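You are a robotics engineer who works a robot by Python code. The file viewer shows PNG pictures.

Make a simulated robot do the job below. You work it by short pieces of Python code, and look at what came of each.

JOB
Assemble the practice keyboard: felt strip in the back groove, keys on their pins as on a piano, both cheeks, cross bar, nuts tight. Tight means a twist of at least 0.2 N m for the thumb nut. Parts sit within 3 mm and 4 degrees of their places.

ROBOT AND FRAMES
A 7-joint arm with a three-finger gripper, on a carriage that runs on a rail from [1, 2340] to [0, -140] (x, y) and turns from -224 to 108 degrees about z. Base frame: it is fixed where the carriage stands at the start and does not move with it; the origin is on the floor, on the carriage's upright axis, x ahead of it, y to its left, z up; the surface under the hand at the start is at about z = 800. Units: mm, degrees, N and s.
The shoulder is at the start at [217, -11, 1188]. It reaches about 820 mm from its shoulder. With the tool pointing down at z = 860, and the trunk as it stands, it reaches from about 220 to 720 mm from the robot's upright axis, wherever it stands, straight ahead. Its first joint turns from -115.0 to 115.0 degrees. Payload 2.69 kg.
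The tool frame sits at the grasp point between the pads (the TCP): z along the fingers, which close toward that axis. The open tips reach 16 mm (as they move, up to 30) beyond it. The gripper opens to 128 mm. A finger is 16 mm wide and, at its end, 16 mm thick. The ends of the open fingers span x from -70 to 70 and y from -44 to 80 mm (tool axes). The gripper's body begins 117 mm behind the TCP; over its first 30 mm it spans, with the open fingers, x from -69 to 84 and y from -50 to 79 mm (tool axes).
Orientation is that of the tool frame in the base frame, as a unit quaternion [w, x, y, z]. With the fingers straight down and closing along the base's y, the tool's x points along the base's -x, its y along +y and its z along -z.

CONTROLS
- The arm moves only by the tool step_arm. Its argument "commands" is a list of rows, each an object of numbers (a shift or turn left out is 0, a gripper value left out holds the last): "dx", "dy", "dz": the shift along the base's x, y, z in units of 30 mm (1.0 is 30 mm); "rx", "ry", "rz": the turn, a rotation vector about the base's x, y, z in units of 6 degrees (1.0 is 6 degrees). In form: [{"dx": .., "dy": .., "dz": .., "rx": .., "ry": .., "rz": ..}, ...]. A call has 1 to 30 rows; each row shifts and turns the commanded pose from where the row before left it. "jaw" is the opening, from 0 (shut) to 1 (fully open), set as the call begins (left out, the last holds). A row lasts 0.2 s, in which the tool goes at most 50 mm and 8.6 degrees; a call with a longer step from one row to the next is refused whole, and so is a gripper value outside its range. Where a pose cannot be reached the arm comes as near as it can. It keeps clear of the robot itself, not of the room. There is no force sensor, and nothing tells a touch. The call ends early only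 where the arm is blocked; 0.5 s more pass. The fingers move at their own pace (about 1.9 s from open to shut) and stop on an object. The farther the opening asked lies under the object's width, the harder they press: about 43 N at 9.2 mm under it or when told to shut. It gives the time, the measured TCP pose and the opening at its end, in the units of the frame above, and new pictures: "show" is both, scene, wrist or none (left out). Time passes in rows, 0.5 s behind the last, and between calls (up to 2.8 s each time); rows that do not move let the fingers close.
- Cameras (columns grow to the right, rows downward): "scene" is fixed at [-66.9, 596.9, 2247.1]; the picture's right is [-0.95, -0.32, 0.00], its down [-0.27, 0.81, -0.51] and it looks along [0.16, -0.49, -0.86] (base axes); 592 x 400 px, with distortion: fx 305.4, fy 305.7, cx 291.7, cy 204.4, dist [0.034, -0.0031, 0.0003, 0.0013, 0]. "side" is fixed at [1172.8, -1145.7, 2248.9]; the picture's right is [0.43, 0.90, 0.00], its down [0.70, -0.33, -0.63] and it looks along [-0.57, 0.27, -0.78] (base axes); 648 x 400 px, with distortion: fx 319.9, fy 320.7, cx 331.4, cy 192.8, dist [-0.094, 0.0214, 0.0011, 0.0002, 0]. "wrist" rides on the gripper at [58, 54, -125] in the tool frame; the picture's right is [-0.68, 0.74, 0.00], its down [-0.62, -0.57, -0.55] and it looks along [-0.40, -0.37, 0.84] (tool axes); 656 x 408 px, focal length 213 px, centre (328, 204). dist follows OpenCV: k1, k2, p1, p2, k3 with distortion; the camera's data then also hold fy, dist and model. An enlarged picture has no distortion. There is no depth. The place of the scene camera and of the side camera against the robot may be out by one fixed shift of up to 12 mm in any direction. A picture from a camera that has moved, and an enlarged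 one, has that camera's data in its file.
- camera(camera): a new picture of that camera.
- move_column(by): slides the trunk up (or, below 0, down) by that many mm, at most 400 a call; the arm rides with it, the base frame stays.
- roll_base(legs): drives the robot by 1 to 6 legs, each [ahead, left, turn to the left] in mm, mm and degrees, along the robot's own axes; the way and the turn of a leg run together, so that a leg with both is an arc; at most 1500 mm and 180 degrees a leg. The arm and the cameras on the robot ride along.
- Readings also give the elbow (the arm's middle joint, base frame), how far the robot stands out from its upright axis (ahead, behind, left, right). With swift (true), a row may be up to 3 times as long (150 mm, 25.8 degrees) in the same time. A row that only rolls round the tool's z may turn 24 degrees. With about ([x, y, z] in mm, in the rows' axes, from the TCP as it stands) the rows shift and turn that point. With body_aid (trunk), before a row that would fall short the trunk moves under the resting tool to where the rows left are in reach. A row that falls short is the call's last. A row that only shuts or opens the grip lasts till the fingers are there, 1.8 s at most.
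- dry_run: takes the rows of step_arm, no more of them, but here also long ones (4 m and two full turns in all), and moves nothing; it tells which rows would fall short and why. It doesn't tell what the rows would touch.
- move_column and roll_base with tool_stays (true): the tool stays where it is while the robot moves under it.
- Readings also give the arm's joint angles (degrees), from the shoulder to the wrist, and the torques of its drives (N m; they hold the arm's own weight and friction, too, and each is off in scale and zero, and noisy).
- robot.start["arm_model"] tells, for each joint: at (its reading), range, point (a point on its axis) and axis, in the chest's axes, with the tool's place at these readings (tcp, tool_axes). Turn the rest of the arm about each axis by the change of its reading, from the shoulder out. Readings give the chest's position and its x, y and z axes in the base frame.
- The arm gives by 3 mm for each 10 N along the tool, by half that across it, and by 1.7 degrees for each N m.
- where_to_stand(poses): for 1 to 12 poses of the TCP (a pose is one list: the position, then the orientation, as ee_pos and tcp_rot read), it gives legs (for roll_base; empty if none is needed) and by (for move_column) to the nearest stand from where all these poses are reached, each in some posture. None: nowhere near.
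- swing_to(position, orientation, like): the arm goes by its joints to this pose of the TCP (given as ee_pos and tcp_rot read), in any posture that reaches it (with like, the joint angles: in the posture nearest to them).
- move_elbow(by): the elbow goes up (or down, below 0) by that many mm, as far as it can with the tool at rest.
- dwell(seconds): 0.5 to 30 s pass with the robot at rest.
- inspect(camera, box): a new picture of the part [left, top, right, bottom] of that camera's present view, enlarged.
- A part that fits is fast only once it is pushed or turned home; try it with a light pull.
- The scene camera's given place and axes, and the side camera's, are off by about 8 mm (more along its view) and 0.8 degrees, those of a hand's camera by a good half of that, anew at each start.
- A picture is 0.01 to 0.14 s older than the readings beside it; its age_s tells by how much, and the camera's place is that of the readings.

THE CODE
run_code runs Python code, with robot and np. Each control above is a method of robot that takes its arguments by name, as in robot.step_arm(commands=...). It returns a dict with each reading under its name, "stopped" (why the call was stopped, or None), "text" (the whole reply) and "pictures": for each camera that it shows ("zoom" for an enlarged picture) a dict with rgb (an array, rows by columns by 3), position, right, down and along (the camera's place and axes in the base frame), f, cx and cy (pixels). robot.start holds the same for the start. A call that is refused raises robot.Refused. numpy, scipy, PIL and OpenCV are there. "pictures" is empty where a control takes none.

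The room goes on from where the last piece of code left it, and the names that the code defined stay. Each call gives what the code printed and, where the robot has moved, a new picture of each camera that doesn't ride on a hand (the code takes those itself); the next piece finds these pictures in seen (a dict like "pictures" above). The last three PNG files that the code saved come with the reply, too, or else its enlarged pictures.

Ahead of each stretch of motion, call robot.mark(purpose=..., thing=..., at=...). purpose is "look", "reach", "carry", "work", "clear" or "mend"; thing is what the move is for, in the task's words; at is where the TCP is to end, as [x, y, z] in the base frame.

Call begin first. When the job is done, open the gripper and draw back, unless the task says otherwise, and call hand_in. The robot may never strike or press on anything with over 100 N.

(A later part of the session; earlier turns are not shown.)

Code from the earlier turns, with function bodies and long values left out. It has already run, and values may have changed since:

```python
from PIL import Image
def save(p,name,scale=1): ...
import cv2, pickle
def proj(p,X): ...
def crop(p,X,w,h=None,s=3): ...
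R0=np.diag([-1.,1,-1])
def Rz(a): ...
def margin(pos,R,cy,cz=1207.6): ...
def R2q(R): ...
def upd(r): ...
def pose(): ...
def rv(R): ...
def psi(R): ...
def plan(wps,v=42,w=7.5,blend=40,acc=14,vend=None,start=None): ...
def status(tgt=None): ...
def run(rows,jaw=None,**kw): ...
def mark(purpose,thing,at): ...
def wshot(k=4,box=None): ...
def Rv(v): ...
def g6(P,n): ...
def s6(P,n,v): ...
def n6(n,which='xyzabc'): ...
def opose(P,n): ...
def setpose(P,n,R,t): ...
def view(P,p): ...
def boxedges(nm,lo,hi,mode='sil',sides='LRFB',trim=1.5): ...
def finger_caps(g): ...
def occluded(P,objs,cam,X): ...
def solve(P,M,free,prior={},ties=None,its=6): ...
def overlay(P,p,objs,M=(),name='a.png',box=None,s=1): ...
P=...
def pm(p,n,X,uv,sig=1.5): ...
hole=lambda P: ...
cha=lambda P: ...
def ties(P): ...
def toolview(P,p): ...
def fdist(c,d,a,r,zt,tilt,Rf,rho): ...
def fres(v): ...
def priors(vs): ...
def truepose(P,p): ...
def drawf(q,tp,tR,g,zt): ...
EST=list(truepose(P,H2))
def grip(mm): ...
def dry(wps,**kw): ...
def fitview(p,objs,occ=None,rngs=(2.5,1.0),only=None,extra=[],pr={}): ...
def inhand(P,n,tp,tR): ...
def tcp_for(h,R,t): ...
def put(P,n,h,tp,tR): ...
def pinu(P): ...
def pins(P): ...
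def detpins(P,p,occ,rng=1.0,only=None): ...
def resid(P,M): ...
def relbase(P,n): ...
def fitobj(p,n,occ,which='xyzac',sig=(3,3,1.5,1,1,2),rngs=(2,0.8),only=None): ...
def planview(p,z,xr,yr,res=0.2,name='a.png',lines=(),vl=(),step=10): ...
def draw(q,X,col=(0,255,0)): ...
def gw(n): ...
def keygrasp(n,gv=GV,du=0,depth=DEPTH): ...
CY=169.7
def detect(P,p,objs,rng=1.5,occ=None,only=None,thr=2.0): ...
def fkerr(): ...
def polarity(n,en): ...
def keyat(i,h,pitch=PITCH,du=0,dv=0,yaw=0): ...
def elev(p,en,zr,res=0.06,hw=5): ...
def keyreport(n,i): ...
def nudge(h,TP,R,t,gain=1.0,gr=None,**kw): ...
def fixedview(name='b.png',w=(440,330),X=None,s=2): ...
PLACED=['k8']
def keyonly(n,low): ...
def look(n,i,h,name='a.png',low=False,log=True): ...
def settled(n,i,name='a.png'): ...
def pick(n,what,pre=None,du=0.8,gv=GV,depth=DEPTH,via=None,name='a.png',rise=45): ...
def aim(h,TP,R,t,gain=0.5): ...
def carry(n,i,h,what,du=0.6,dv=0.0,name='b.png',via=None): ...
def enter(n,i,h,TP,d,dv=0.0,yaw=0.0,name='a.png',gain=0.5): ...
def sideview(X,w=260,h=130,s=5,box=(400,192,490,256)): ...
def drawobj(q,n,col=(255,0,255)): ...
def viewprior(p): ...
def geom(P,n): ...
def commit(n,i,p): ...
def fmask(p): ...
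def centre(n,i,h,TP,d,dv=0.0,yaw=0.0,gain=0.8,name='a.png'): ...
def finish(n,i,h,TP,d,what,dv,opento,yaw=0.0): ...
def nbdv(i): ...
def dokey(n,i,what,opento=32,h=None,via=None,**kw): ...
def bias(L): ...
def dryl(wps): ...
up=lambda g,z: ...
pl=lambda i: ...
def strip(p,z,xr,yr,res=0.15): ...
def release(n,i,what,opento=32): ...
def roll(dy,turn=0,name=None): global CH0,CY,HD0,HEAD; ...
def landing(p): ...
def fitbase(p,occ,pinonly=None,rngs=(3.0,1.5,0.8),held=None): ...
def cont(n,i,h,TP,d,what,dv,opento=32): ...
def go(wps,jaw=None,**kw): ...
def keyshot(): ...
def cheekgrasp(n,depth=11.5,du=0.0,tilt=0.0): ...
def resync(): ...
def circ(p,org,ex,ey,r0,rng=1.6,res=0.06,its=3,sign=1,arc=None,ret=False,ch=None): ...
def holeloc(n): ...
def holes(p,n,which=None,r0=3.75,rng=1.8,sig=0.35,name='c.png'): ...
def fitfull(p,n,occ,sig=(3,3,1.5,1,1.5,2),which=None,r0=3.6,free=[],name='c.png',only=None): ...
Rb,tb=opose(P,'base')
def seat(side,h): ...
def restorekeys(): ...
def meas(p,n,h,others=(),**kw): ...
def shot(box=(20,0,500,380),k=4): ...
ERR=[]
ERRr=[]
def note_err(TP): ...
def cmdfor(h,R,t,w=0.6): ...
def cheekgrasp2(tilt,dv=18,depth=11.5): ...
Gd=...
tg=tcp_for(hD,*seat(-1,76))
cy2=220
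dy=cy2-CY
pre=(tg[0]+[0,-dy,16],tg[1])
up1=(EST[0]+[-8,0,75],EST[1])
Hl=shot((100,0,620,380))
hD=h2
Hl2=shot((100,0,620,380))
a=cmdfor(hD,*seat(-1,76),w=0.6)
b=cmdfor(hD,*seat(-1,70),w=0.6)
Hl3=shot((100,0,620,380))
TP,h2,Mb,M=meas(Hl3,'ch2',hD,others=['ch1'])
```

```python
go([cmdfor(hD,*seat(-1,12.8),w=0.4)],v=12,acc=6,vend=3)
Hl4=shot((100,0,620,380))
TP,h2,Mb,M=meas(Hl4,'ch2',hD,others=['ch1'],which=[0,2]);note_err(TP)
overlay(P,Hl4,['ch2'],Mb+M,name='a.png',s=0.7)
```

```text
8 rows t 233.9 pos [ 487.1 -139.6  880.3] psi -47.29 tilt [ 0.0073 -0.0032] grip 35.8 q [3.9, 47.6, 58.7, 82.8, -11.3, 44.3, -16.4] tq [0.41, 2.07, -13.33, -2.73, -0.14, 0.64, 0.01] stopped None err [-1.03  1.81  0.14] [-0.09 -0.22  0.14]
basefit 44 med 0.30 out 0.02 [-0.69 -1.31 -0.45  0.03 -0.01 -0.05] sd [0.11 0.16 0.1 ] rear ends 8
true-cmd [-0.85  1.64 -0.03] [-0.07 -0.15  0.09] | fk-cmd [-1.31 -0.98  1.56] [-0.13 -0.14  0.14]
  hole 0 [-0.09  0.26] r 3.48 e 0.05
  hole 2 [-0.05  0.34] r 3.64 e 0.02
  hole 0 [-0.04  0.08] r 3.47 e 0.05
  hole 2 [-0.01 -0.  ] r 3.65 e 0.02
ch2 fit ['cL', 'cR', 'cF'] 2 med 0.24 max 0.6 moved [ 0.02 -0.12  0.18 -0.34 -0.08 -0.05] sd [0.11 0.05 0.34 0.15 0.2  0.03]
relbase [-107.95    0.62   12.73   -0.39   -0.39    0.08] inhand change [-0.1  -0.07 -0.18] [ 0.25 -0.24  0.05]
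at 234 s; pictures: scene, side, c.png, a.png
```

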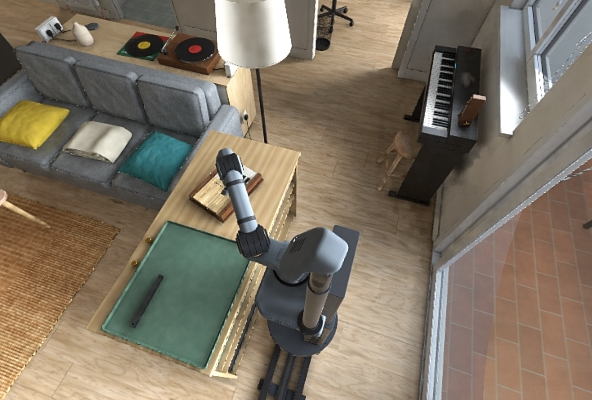

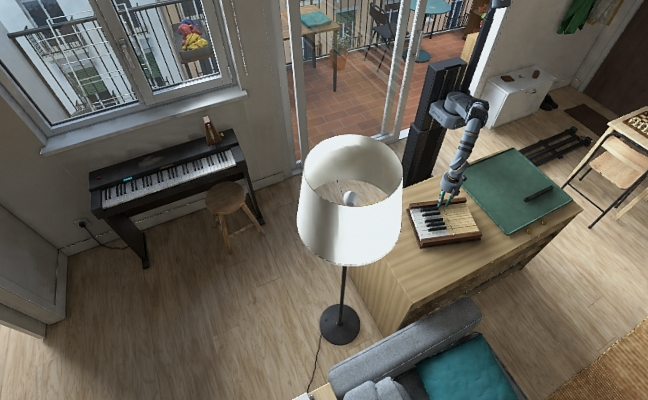

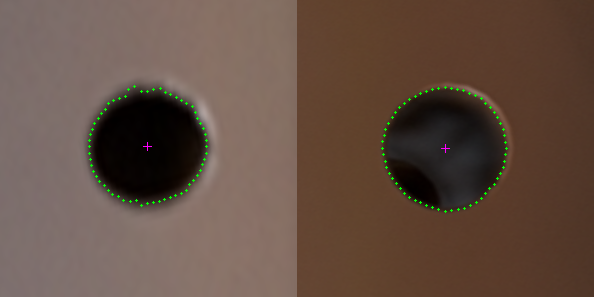

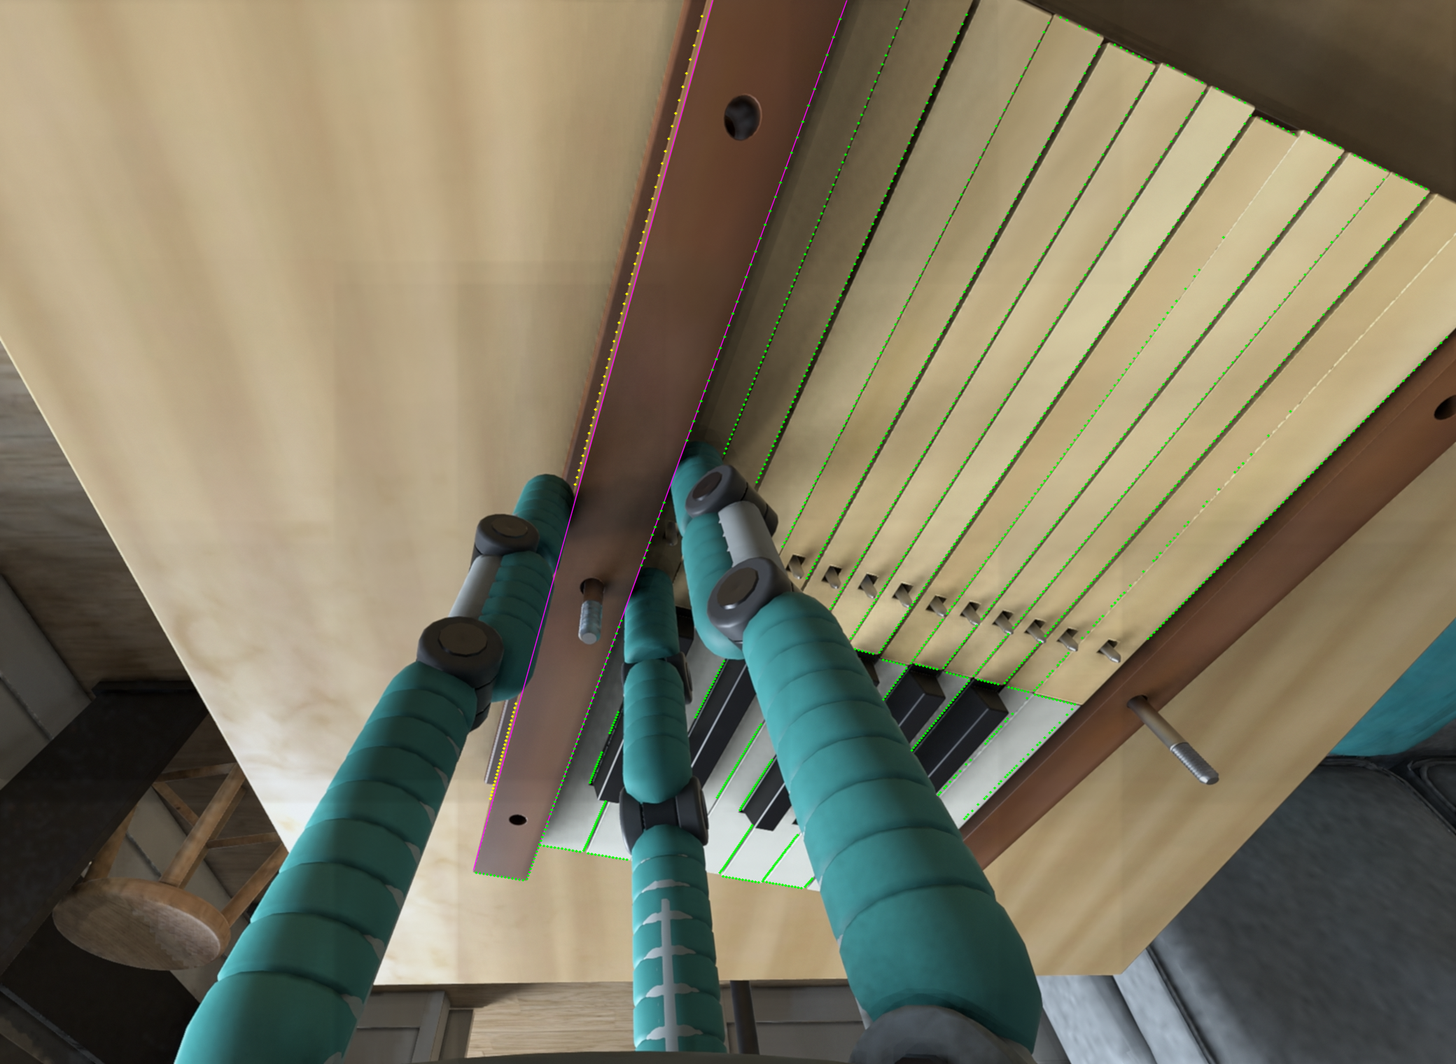

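```python
mark('clear','cheek',EST[0]+[0,0,60])
grip(42)
Hl5=shot((100,0,620,380))
setpose(P,'ch2',*seat(-1,0))
occ=['base','ch1','ch2']+PLACED
Mb=fitbase(Hl5,occ);restorekeys()
M=fitfull(Hl5,'ch2',occ,sig=(1,1,4,1,0.3,0.5),which=[0,2],only=lambda n,en:en!='cL')
print(relbase(P,'ch2').round(2))
overlay(P,Hl5,['ch2'],Mb+M,name='a.png',s=0.7)
```

```text
t 234.5 pos [ 484.9 -138.5  878.6] psi -47.29 tilt [ 0.0055 -0.0024] grip 42.2 q [3.8, 47.8, 58.7, 83.1, -11.2, 44.1, -16.5] tq [0.65, 1.88, -14.51, -3.25, -0.2, 0.19, -0.01] stopped None err [-3.23  2.91 -1.56] [-0.04 -0.12  0.14]
basefit 47 med 0.22 out 0.01 [ 0.49  0.23 -0.32  0.04  0.02  0.04] sd [0.12 0.16 0.09] rear ends 8
  hole 0 [-0.11 -0.19] r 3.46 e 0.04
  hole 2 [-0.24 -0.24] r 3.70 e 0.02
  hole 0 [-0.07  0.07] r 3.47 e 0.04
  hole 2 [-0.01 -0.01] r 3.69 e 0.01
ch2 fit ['cR', 'cF'] 2 med 0.44 max 1.5 moved [-0.4  -0.08  0.38  0.11 -0.1   0.11] sd [0.18 0.09 0.43 0.18 0.28 0.04]
[-108.12    0.54    0.38    0.11   -0.1     0.11]
at 235 s; pictures: scene, side, c.png, a.png
```

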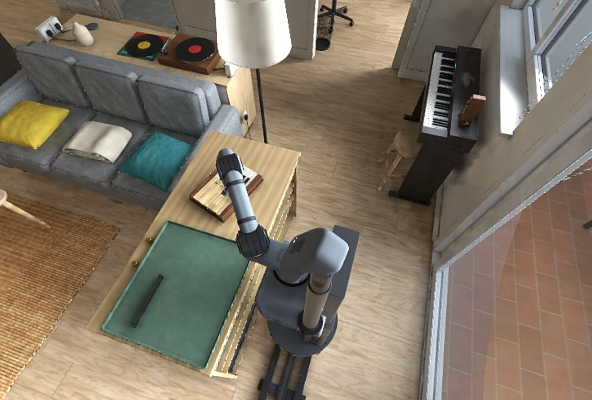

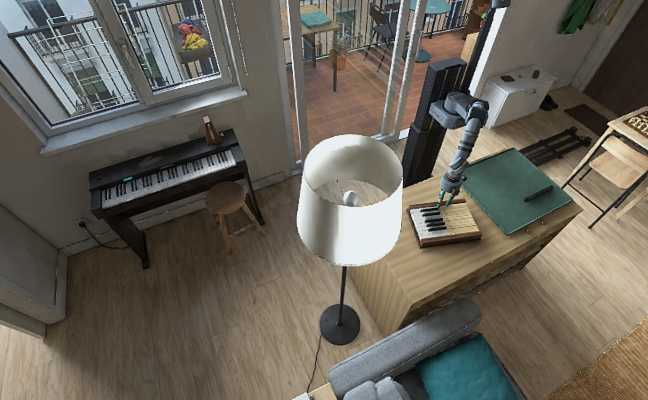

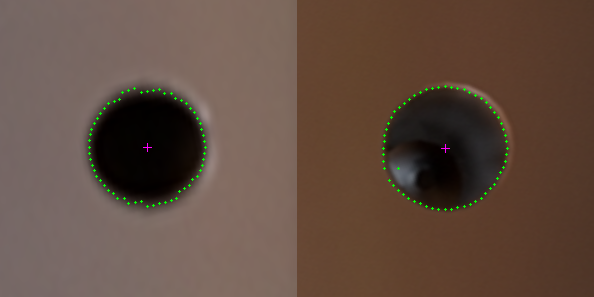

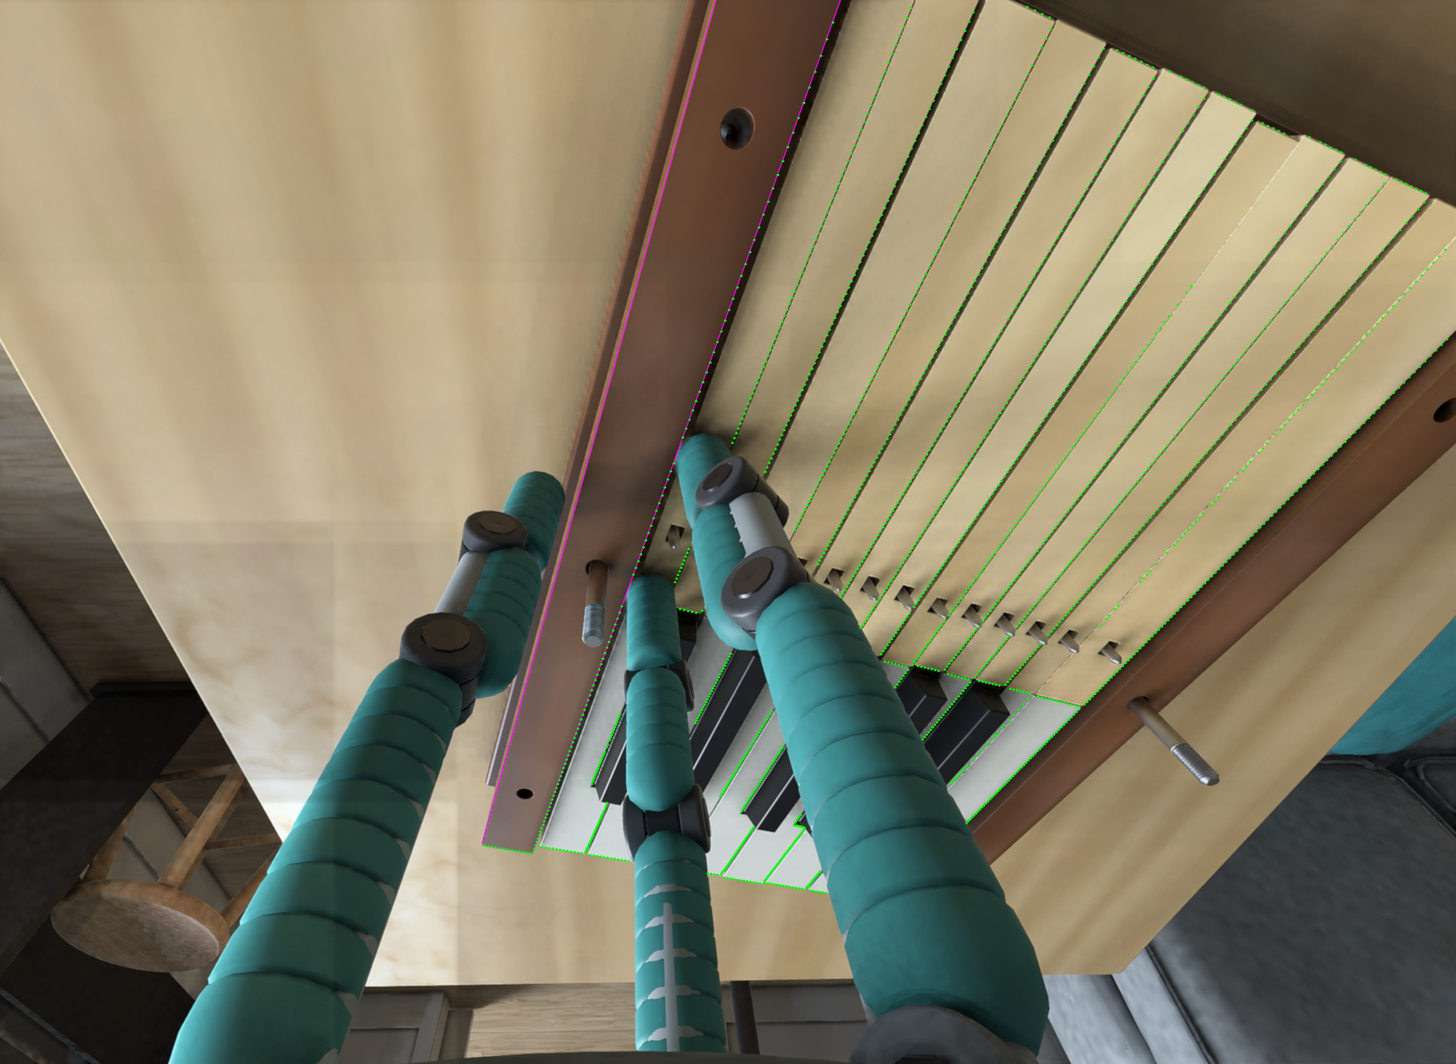

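```python
sv_ch2=g6(P,'ch2').copy()
ims=[]
R,t=opose(P,'bar')
for nm in ['Hd','Hd2','Gd','Hc','HC0','H0','H1','H2','H3']:
    p=globals().get(nm)
    if p is None: continue
    for X in holeloc('bar'):
        Xw=R@X+t
        try: uv=proj(view(P,p),Xw)[0]
        except Exception as e: print(nm,e);continue
        h,w=p['rgb'].shape[:2]
        if 10<uv[0]<w-10 and 10<uv[1]<h-10:
            c,r,e,im=circ(p,Xw,R[:,0],R[:,1],4.0,1.8);print(nm,X[0].round(1),c.round(2),round(r,2),round(e,2));ims.append(cv2.convertScaleAbs(im,alpha=2.5))
n=len(ims);ims+=[ims[0]*0]*((-n)%4)
Image.fromarray(np.vstack([np.hstack(ims[i:i+4]) for i in range(0,len(ims),4)])).save('a.png')
q=crop(view(P,Gd),R@[-60,0,10]+t,300,600,2);q['rgb']=cv2.convertScaleAbs(q['rgb'],alpha=3);save(q,'b.png')
print(geom(P,'bar'))
```

```text
Hd -107.8 [-0.27  0.3 ] 3.63 0.05
Hd2 -107.8 [-0.36  0.19] 3.75 0.05
Gd -107.8 [-0.31  0.28] 3.73 0.04
Hc -107.8 [-0.54 -0.14] 3.99 0.23
HC0 -107.8 [-0.05  0.16] 3.61 0.05
HC0 107.8 [-0.13  0.3 ] 3.58 0.05
H1 -107.8 [-0.25  0.14] 3.49 0.05
({'bL': ((-119.47596218742113, -7.295653455148068), (-119.47596218742113, 7.295653455148068), (-1, 0), 0, 21.92311012137019, 'sil'), 'bR': ((119.47596218742113, -7.295653455148068), (119.47596218742113, 7.295653455148068), (1, 0), 0, 21.92311012137019, 'sil'), 'bF': ((-117.97596218742113, -8.795653455148068), (117.97596218742113, -8.795653455148068), (0, -1), 0, 21.92311012137019, 'sil'), 'bB': ((-117.97596218742113, 8.795653455148068), (117.97596218742113, 8.795653455148068), (0, 1), 0, 21.92311012137019, 'sil')}, [(array([-119.47596219,   -8.79565346,    0.        ]), array([119.47596219,   8.79565346,  21.92311012]))])
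at 235 s; pictures: a.png, b.png
```

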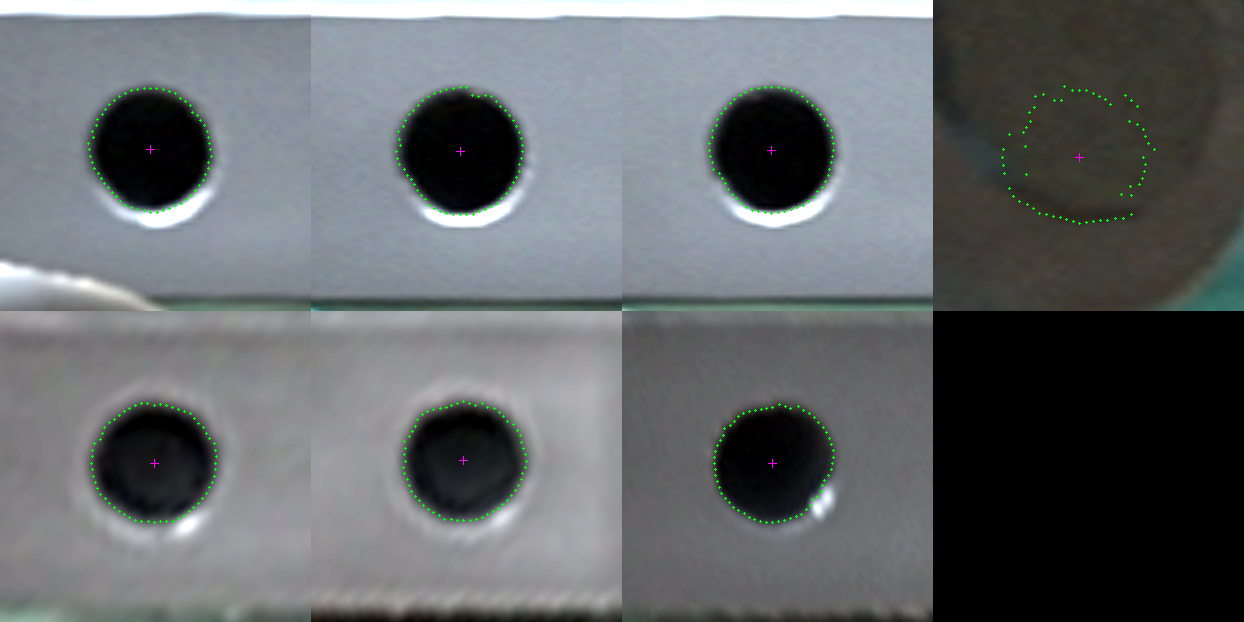

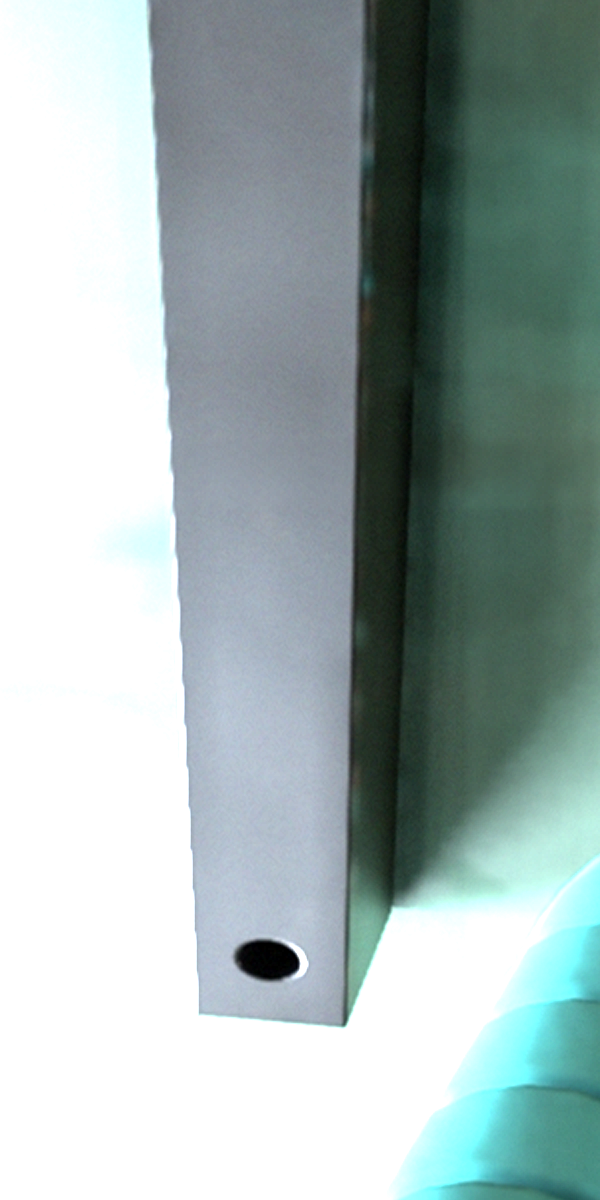

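```python
Rbar,tbar=opose(P,'bar');rb=(2*P['aw']+16)/1.5
gb=(tbar+[rb/4,0,P['ah']-11+30],Rz(P['bar.c']-90-30)@R0);print(gb[0],2*(rb-8))
hB=inhand(P,'bar',*gb);print(hB[1])
def barseat(h): return Rb@Rz(180),tb+Rb@[0,P['sv'],h]
tgB=tcp_for(hB,*barseat(76));print(tgB[0],psi(tgB[1]))
print(margin(gb[0],gb[1],CY),margin(gb[0]+[0,0,30],gb[1],CY),margin(tgB[0],tgB[1],CY),margin(tgB[0]-[0,0,40],tgB[1],CY))
u1=(EST[0]+[0,0,65],EST[1]);hb=(gb[0]+[0,0,24],gb[1]);hb0=(gb[0]+[-8,-30,70],gb[1])
dryl([u1,hb0,hb,gb,(gb[0]+[-10,-10,80],gb[1]),(tgB[0]+[0,0,18],tgB[1]),tgB,(tgB[0]-[0,0,40],tgB[1])])
```

```text
[671.66414068 475.7524729  848.77183776] 28.788409213728187
[ 4.850016   -2.7966265  40.92311012]
[ 579.90597576 -183.59668816  931.74641068] 42.67323131817544
10.225043173893937 13.904731241646232 26.972074644767872 25.761596014117913
every row is in reach
at 235 s; pictures: scene, side
```

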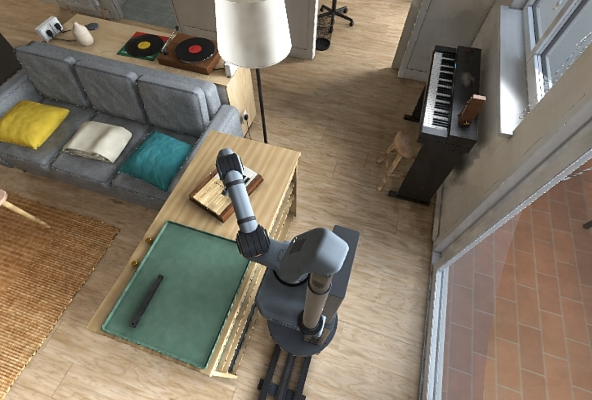

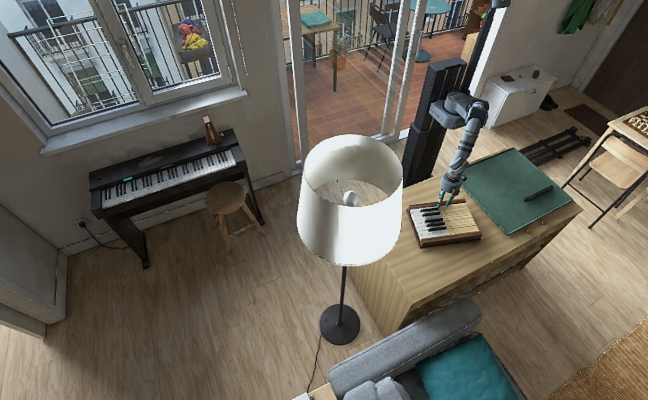

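```python
Rt=Rv([0,-1.5,0]);c=tbar+[0,0,P['ah']-11]
gb=(c+Rt@[rb/4,0,30],Rt@Rz(P['bar.c']-90-30)@R0)
hb=(gb[0]+[0,0,22],gb[1]);hb0=(gb[0]+[-8,-25,70],gb[1])
mark('reach','cross bar',gb[0])
go([u1,hb0,hb],blend=22,vend=8)
Hb=shot((100,0,620,380));occ=['bar']
M=fitview(Hb,['bar'],occ=occ,rngs=(3.5,1.0),pr=viewprior(Hb))
TP=landing(Hb)
H=holes(Hb,'bar',r0=3.6)
overlay(P,Hb,['bar'],M[0],name='a.png',s=0.7)
```

```text
22 rows t 239.3 pos [669.5 477.5 871.4] psi -30.28 tilt [ 0.0281 -0.0034] grip 41.9 q [-32.4, 11.0, 74.0, 48.5, -18.7, 65.6, 33.6] tq [0.23, 1.72, -16.46, -4.44, 0.04, -0.11, -0.01] stopped None err [-1.38  1.75  0.49] [-0.19 -0.11 -0.3 ]
fit 4 med 0.07 out 0.00 [-0.03  0.17  0.3   0.02 -0.05  0.05]
true-cmd [-1.33  3.41  1.35] [-0.14 -0.15 -0.24] | fk-cmd [-0.88  0.07  2.09] [-0.09 -0.2  -0.15]
  hole 0 [-0.24  0.27] r 3.60 e 0.09
  hole 1 [-0.14  0.25] r 3.56 e 0.04
at 239 s; pictures: scene, side, c.png, a.png
```

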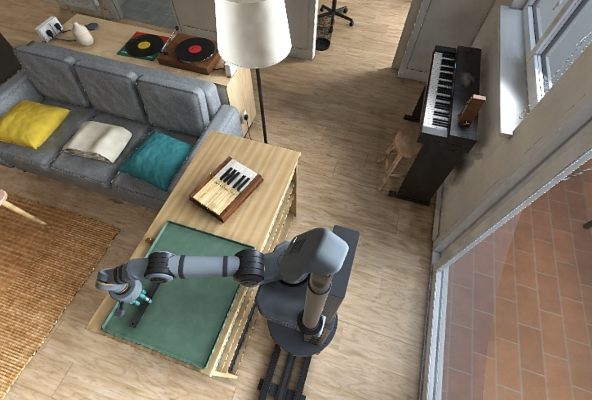

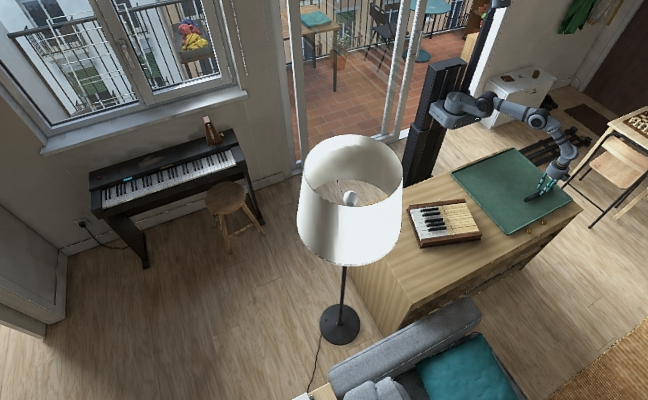

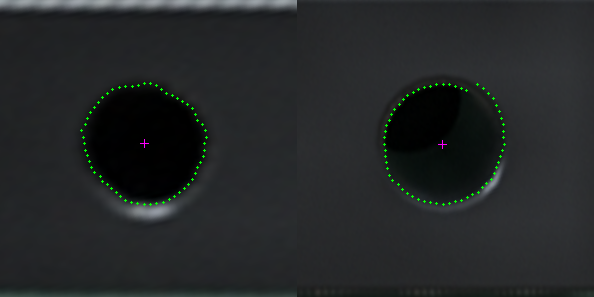

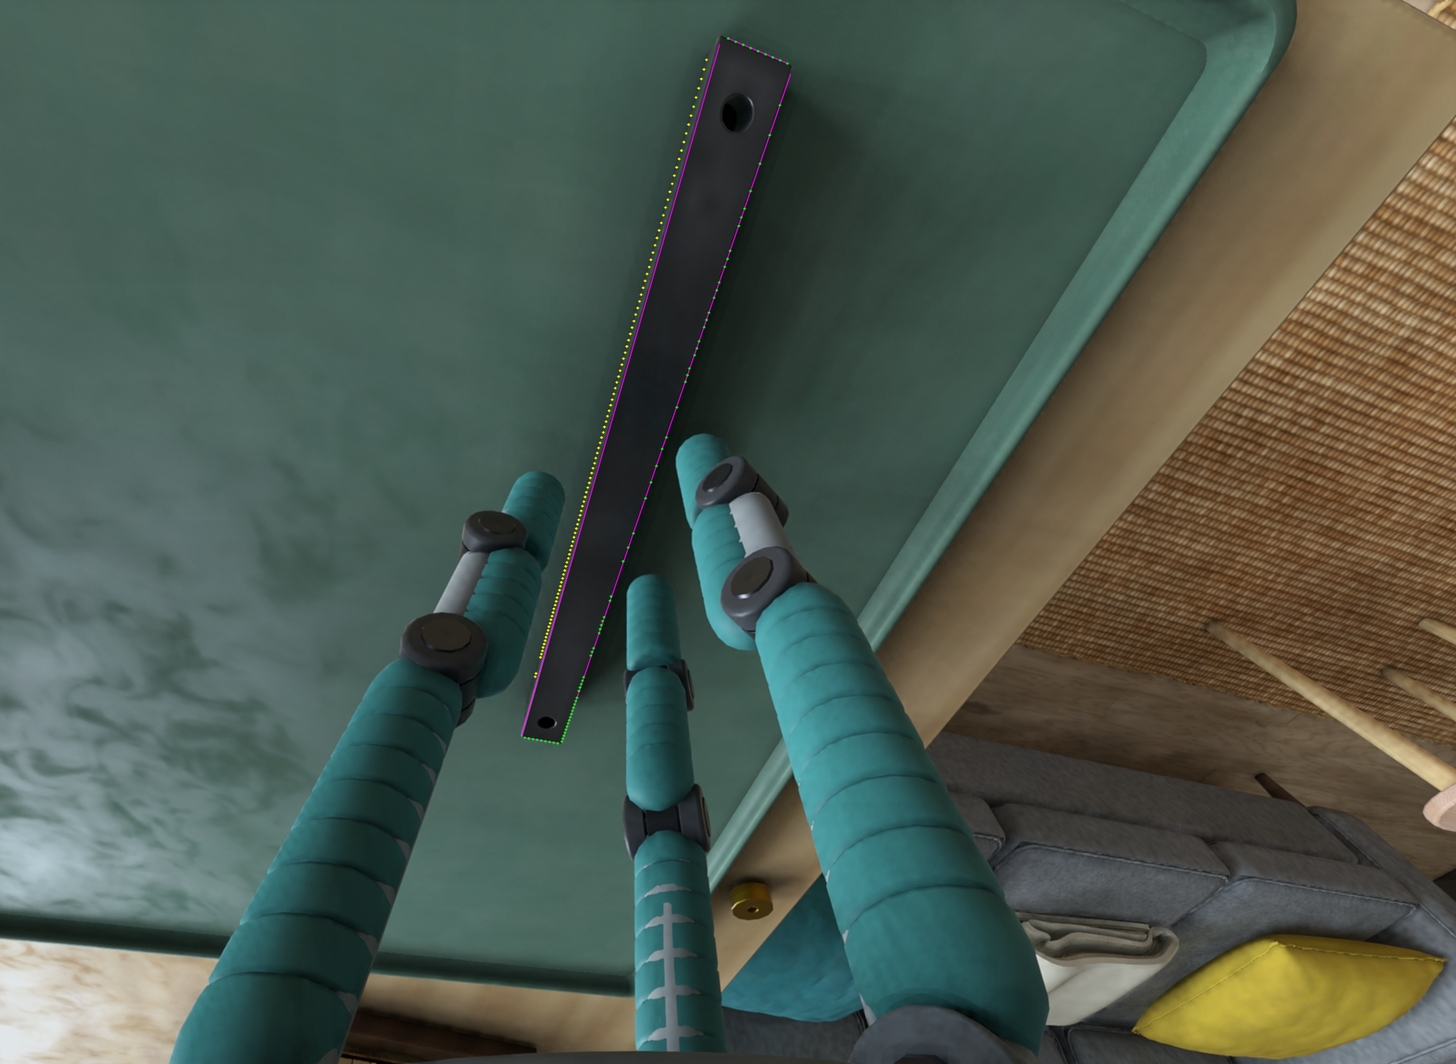

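```python
go([(gb[0]+[1.2,-2.5,-0.6],Rv([0.1,0.1,0.2])@gb[1])],v=14,acc=8,vend=6)
grip(20)
Gb=shot((100,0,620,380))
TPg=pose();TPg=(TPg[0]+[0,1.6,0.8],TPg[1])
for k,v in zip(n6(Gb['id']),g6(P,Hb['id'])): P[k]=v
TPg=truepose(P,Gb)
P['bar.x']=float((TPg[0]+TPg[1]@[4.85,-2.8,41])[0])
overlay(P,Gb,['bar'],name='a.png',s=0.7)
M=fitfull(Gb,'bar',['bar'],sig=(3,3,2,2,2,2))
M=fitfull(Gb,'bar',['bar'],sig=(3,3,2,2,2,2))
hB=inhand(P,'bar',*TPg);print(hB[1].round(2),(hB[0].T@hB[1]).round(2),rv(hB[0]@(R0.T@Rz(120)).T).round(2),g6(P,'bar').round(2))
overlay(P,Gb,['bar'],M,name='a.png',box=(500,0,1400,1400),s=0.8)
```

```text
4 rows t 240.4 pos [669.1 477.3 847.1] psi -29.81 tilt [ 0.0286 -0.0014] grip 41.9 q [-31.8, 10.5, 77.7, 46.5, -18.1, 63.7, 33.7] tq [0.29, 1.71, -16.75, -4.52, 0.03, -0.12, 0.05] stopped None err [-2.98  4.05 -1.21] [-0.18 -0.24 -0.03]
t 241.4 pos [670.8 477.3 845.6] psi -29.56 tilt [0.0248 0.0079] grip 27.7 q [-31.6, 10.6, 77.7, 46.5, -17.4, 63.6, 33.1] tq [0.49, 1.61, -16.45, -4.76, 0.03, -0.17, 0.0] stopped None err [-1.28  4.05 -2.71] [ 0.34 -0.02  0.23]
  hole 0 [-0.49  0.25] r 3.45 e 0.07
  hole 1 [-0.46  0.39] r 3.65 e 0.04
  hole 0 [0.14 0.01] r 3.43 e 0.08
  hole 1 [-0.01  0.03] r 3.51 e 0.02
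bar fit ['bL', 'bR', 'bF', 'bB'] 2 med 0.62 max 2.0 moved [ 0.88 -1.46  0.94 -4.39 -0.51  0.46] sd [0.11 0.05 0.3  0.32 0.19 0.03]
  hole 0 [-0.05  0.03] r 3.45 e 0.07
  hole 1 [-0.03  0.14] r 3.53 e 0.04
  hole 0 [0.04 0.  ] r 3.44 e 0.08
  hole 1 [0.   0.02] r 3.51 e 0.02
bar fit ['bL', 'bR', 'bF', 'bB'] 2 med 0.34 max 2.2 moved [ 0.04 -0.01  0.09 -0.16 -0.06  0.  ] sd [0.11 0.05 0.3  0.31 0.19 0.03]
[ 2.62 -4.71 38.18] [ -2.83   6.7  -37.86] [-1.67 -2.64 -0.22] [665.93 474.28 808.88  -4.56  -0.57  90.49]
at 241 s; pictures: scene, side, c.png, a.png
```

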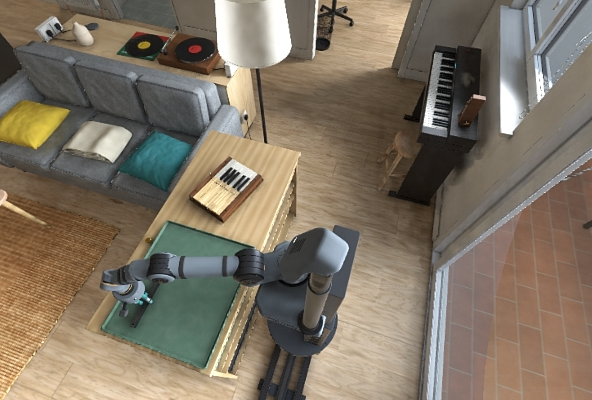

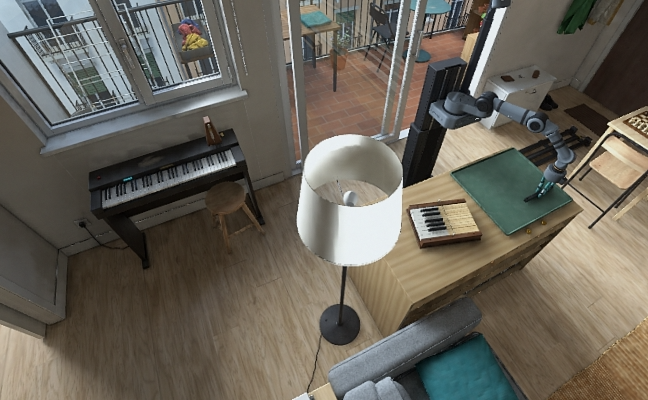

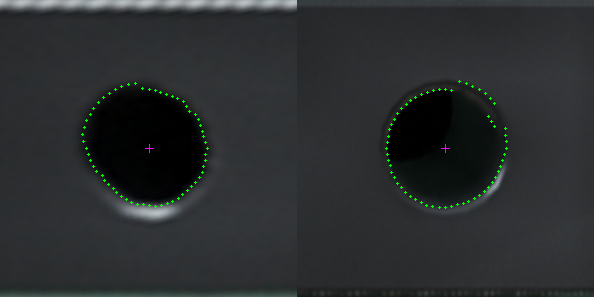

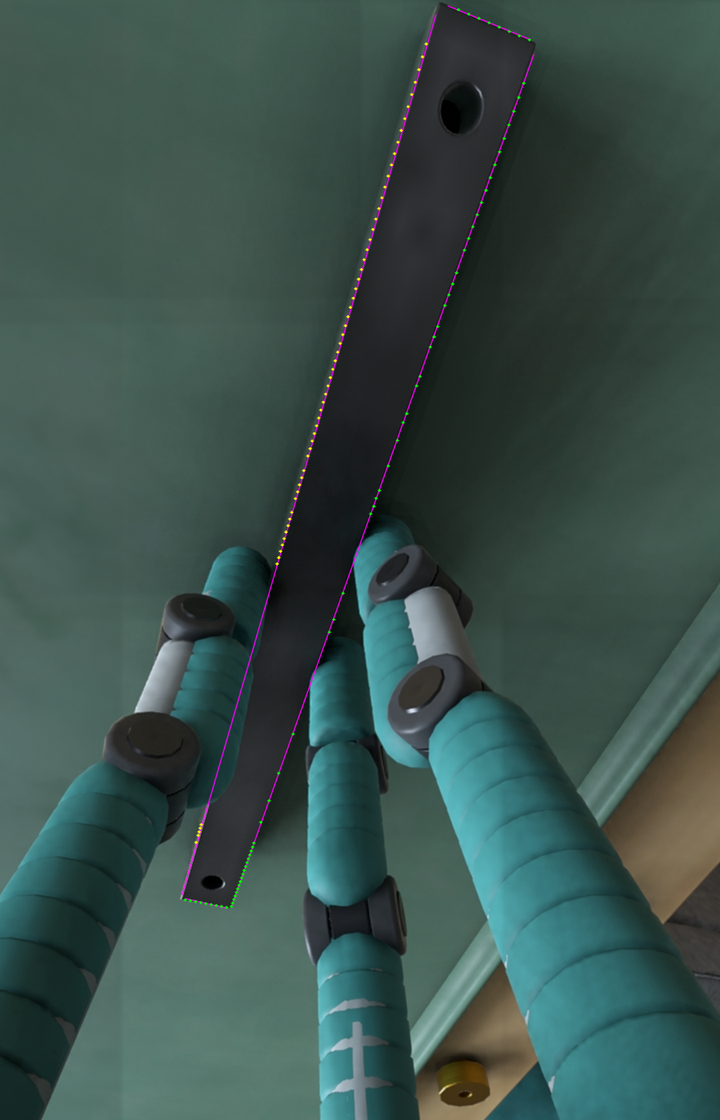

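```python
def bright(im,g=0.5): return (255*(im/255.)**g).astype(np.uint8)
def drawcirc(q,R,t,c,r,col):
    th=np.radians(np.arange(0,361,10));X=np.c_[c[0]+r*np.cos(th),c[1]+r*np.sin(th),np.full(len(th),c[2])]@R.T+t
    for u in proj(q,X): cv2.circle(q['rgb'],(int(round(u[0])),int(round(u[1]))),1,col,-1)
def drawline(q,R,t,a,b,col,n=60):
    X=np.linspace(a,b,n)@R.T+t
    for u in proj(q,X): cv2.circle(q['rgb'],(int(round(u[0])),int(round(u[1]))),1,col,-1)
def barcheck(p,name='a.png'):
    R,t=opose(P,'bar');q=crop(view(P,p),R@[100,0,P['ah']]+t,220,260,4);q['rgb']=np.ascontiguousarray(bright(cv2.convertScaleAbs(q['rgb'],alpha=2.5),0.7))
    raw=q['rgb'].copy()
    drawcirc(q,R,t,[P['su'],0,P['ah']],3.6,(255,0,255));drawcirc(q,R,t,[P['su'],0,0],3.6,(255,255,0))
    for y in(-P['aw'],P['aw']):
        drawline(q,R,t,[60,y,0],[P['al'],y,0],(255,255,0));drawline(q,R,t,[60,y,P['ah']],[P['al'],y,P['ah']],(255,0,255))
    Image.fromarray(np.hstack([raw,q['rgb']])).save(name)
barcheck(Gb)
```

```text
at 241 s; pictures: a.png
```

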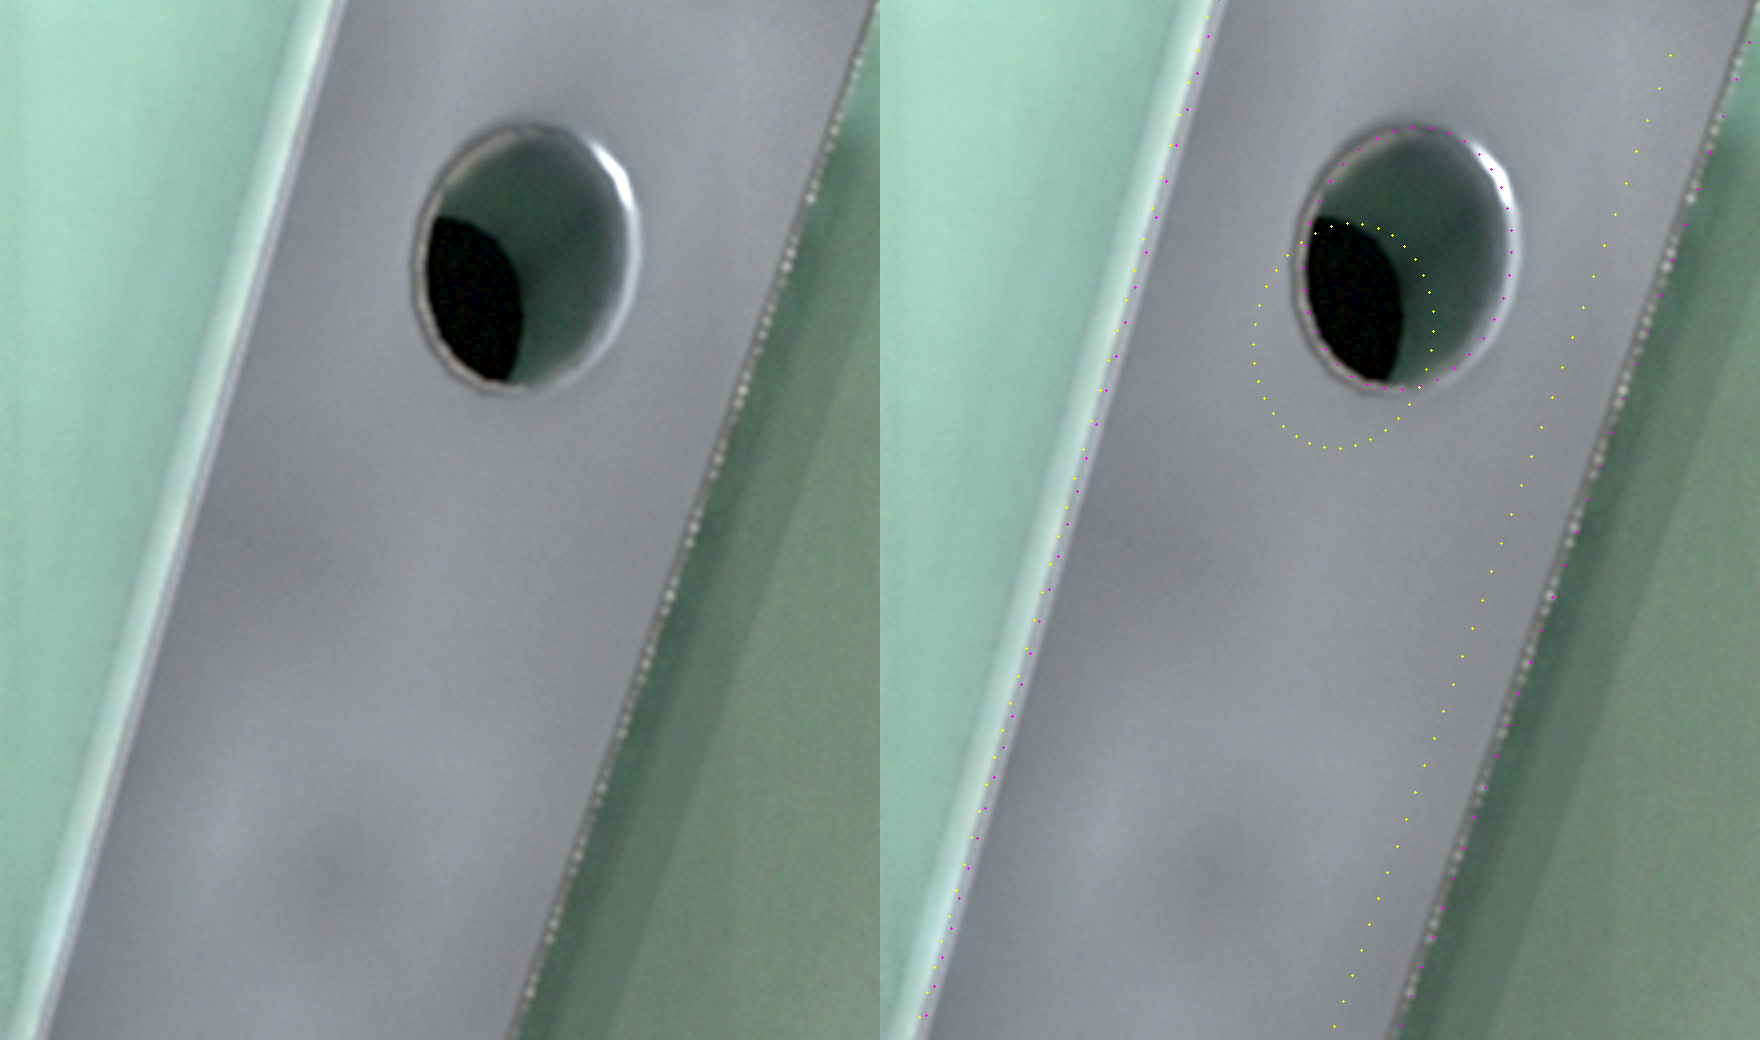

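```python
noB=lambda n,en:en!='bB'
Rs=R0.T@Rz(120)
put(P,'bar',(Rs,np.array([4.0,-4.0,38.2])),*TPg)
for i in range(2): M=fitfull(Gb,'bar',['bar'],sig=(3,3,2,0.05,2,2),only=noB,r0=3.55)
hB=inhand(P,'bar',*TPg);print(hB[1].round(2),(hB[0].T@hB[1]).round(2),rv(Rs.T@hB[0]).round(2),g6(P,'bar').round(2))
barcheck(Gb)
def lowrim(p,show=True):
    R,t=opose(P,'bar');c,r,e,im=circ(p,R@[P['su'],0,0.4]+t,R[:,0],R[:,1],3.55,1.2,arc=np.arange(-100,-9,3),its=1)
    Image.fromarray(bright(im)).save('c.png');print('lower rim',c.round(2),round(r,2),round(e,2))
lowrim(Gb)
```

```text
hole 0 [-0.22  0.21] r 3.53 e 0.08
  hole 1 [-1.13  0.19] r 3.55 e 0.03
  hole 0 [0.08 0.1 ] r 3.60 e 0.08
  hole 1 [0.   0.02] r 3.48 e 0.04
bar fit ['bL', 'bR', 'bF'] 2 med 0.34 max 2.1 moved [-0.4  -1.31  0.06 -0.   -0.1   0.2 ] sd [0.07 0.05 0.3  0.05 0.19 0.04]
  hole 0 [-0.04  0.42] r 3.58 e 0.07
  hole 1 [0.02 0.15] r 3.52 e 0.04
  hole 0 [-0.04  0.24] r 3.58 e 0.08
  hole 1 [0.   0.03] r 3.53 e 0.04
bar fit ['bL', 'bR', 'bF'] 2 med 0.39 max 2.7 moved [-0.   -0.01  0.06 -0.   -0.04  0.  ] sd [0.07 0.05 0.3  0.05 0.19 0.04]
[ 3.69 -5.35 38.07] [ -2.86   5.88 -38.06] [-0.   -0.15  0.2 ] [664.68 474.25 808.96  -1.44  -0.59  90.5 ]
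lower rim [-0.1  -0.01] 3.51 0.01
at 241 s; pictures: a.png, c.png
```

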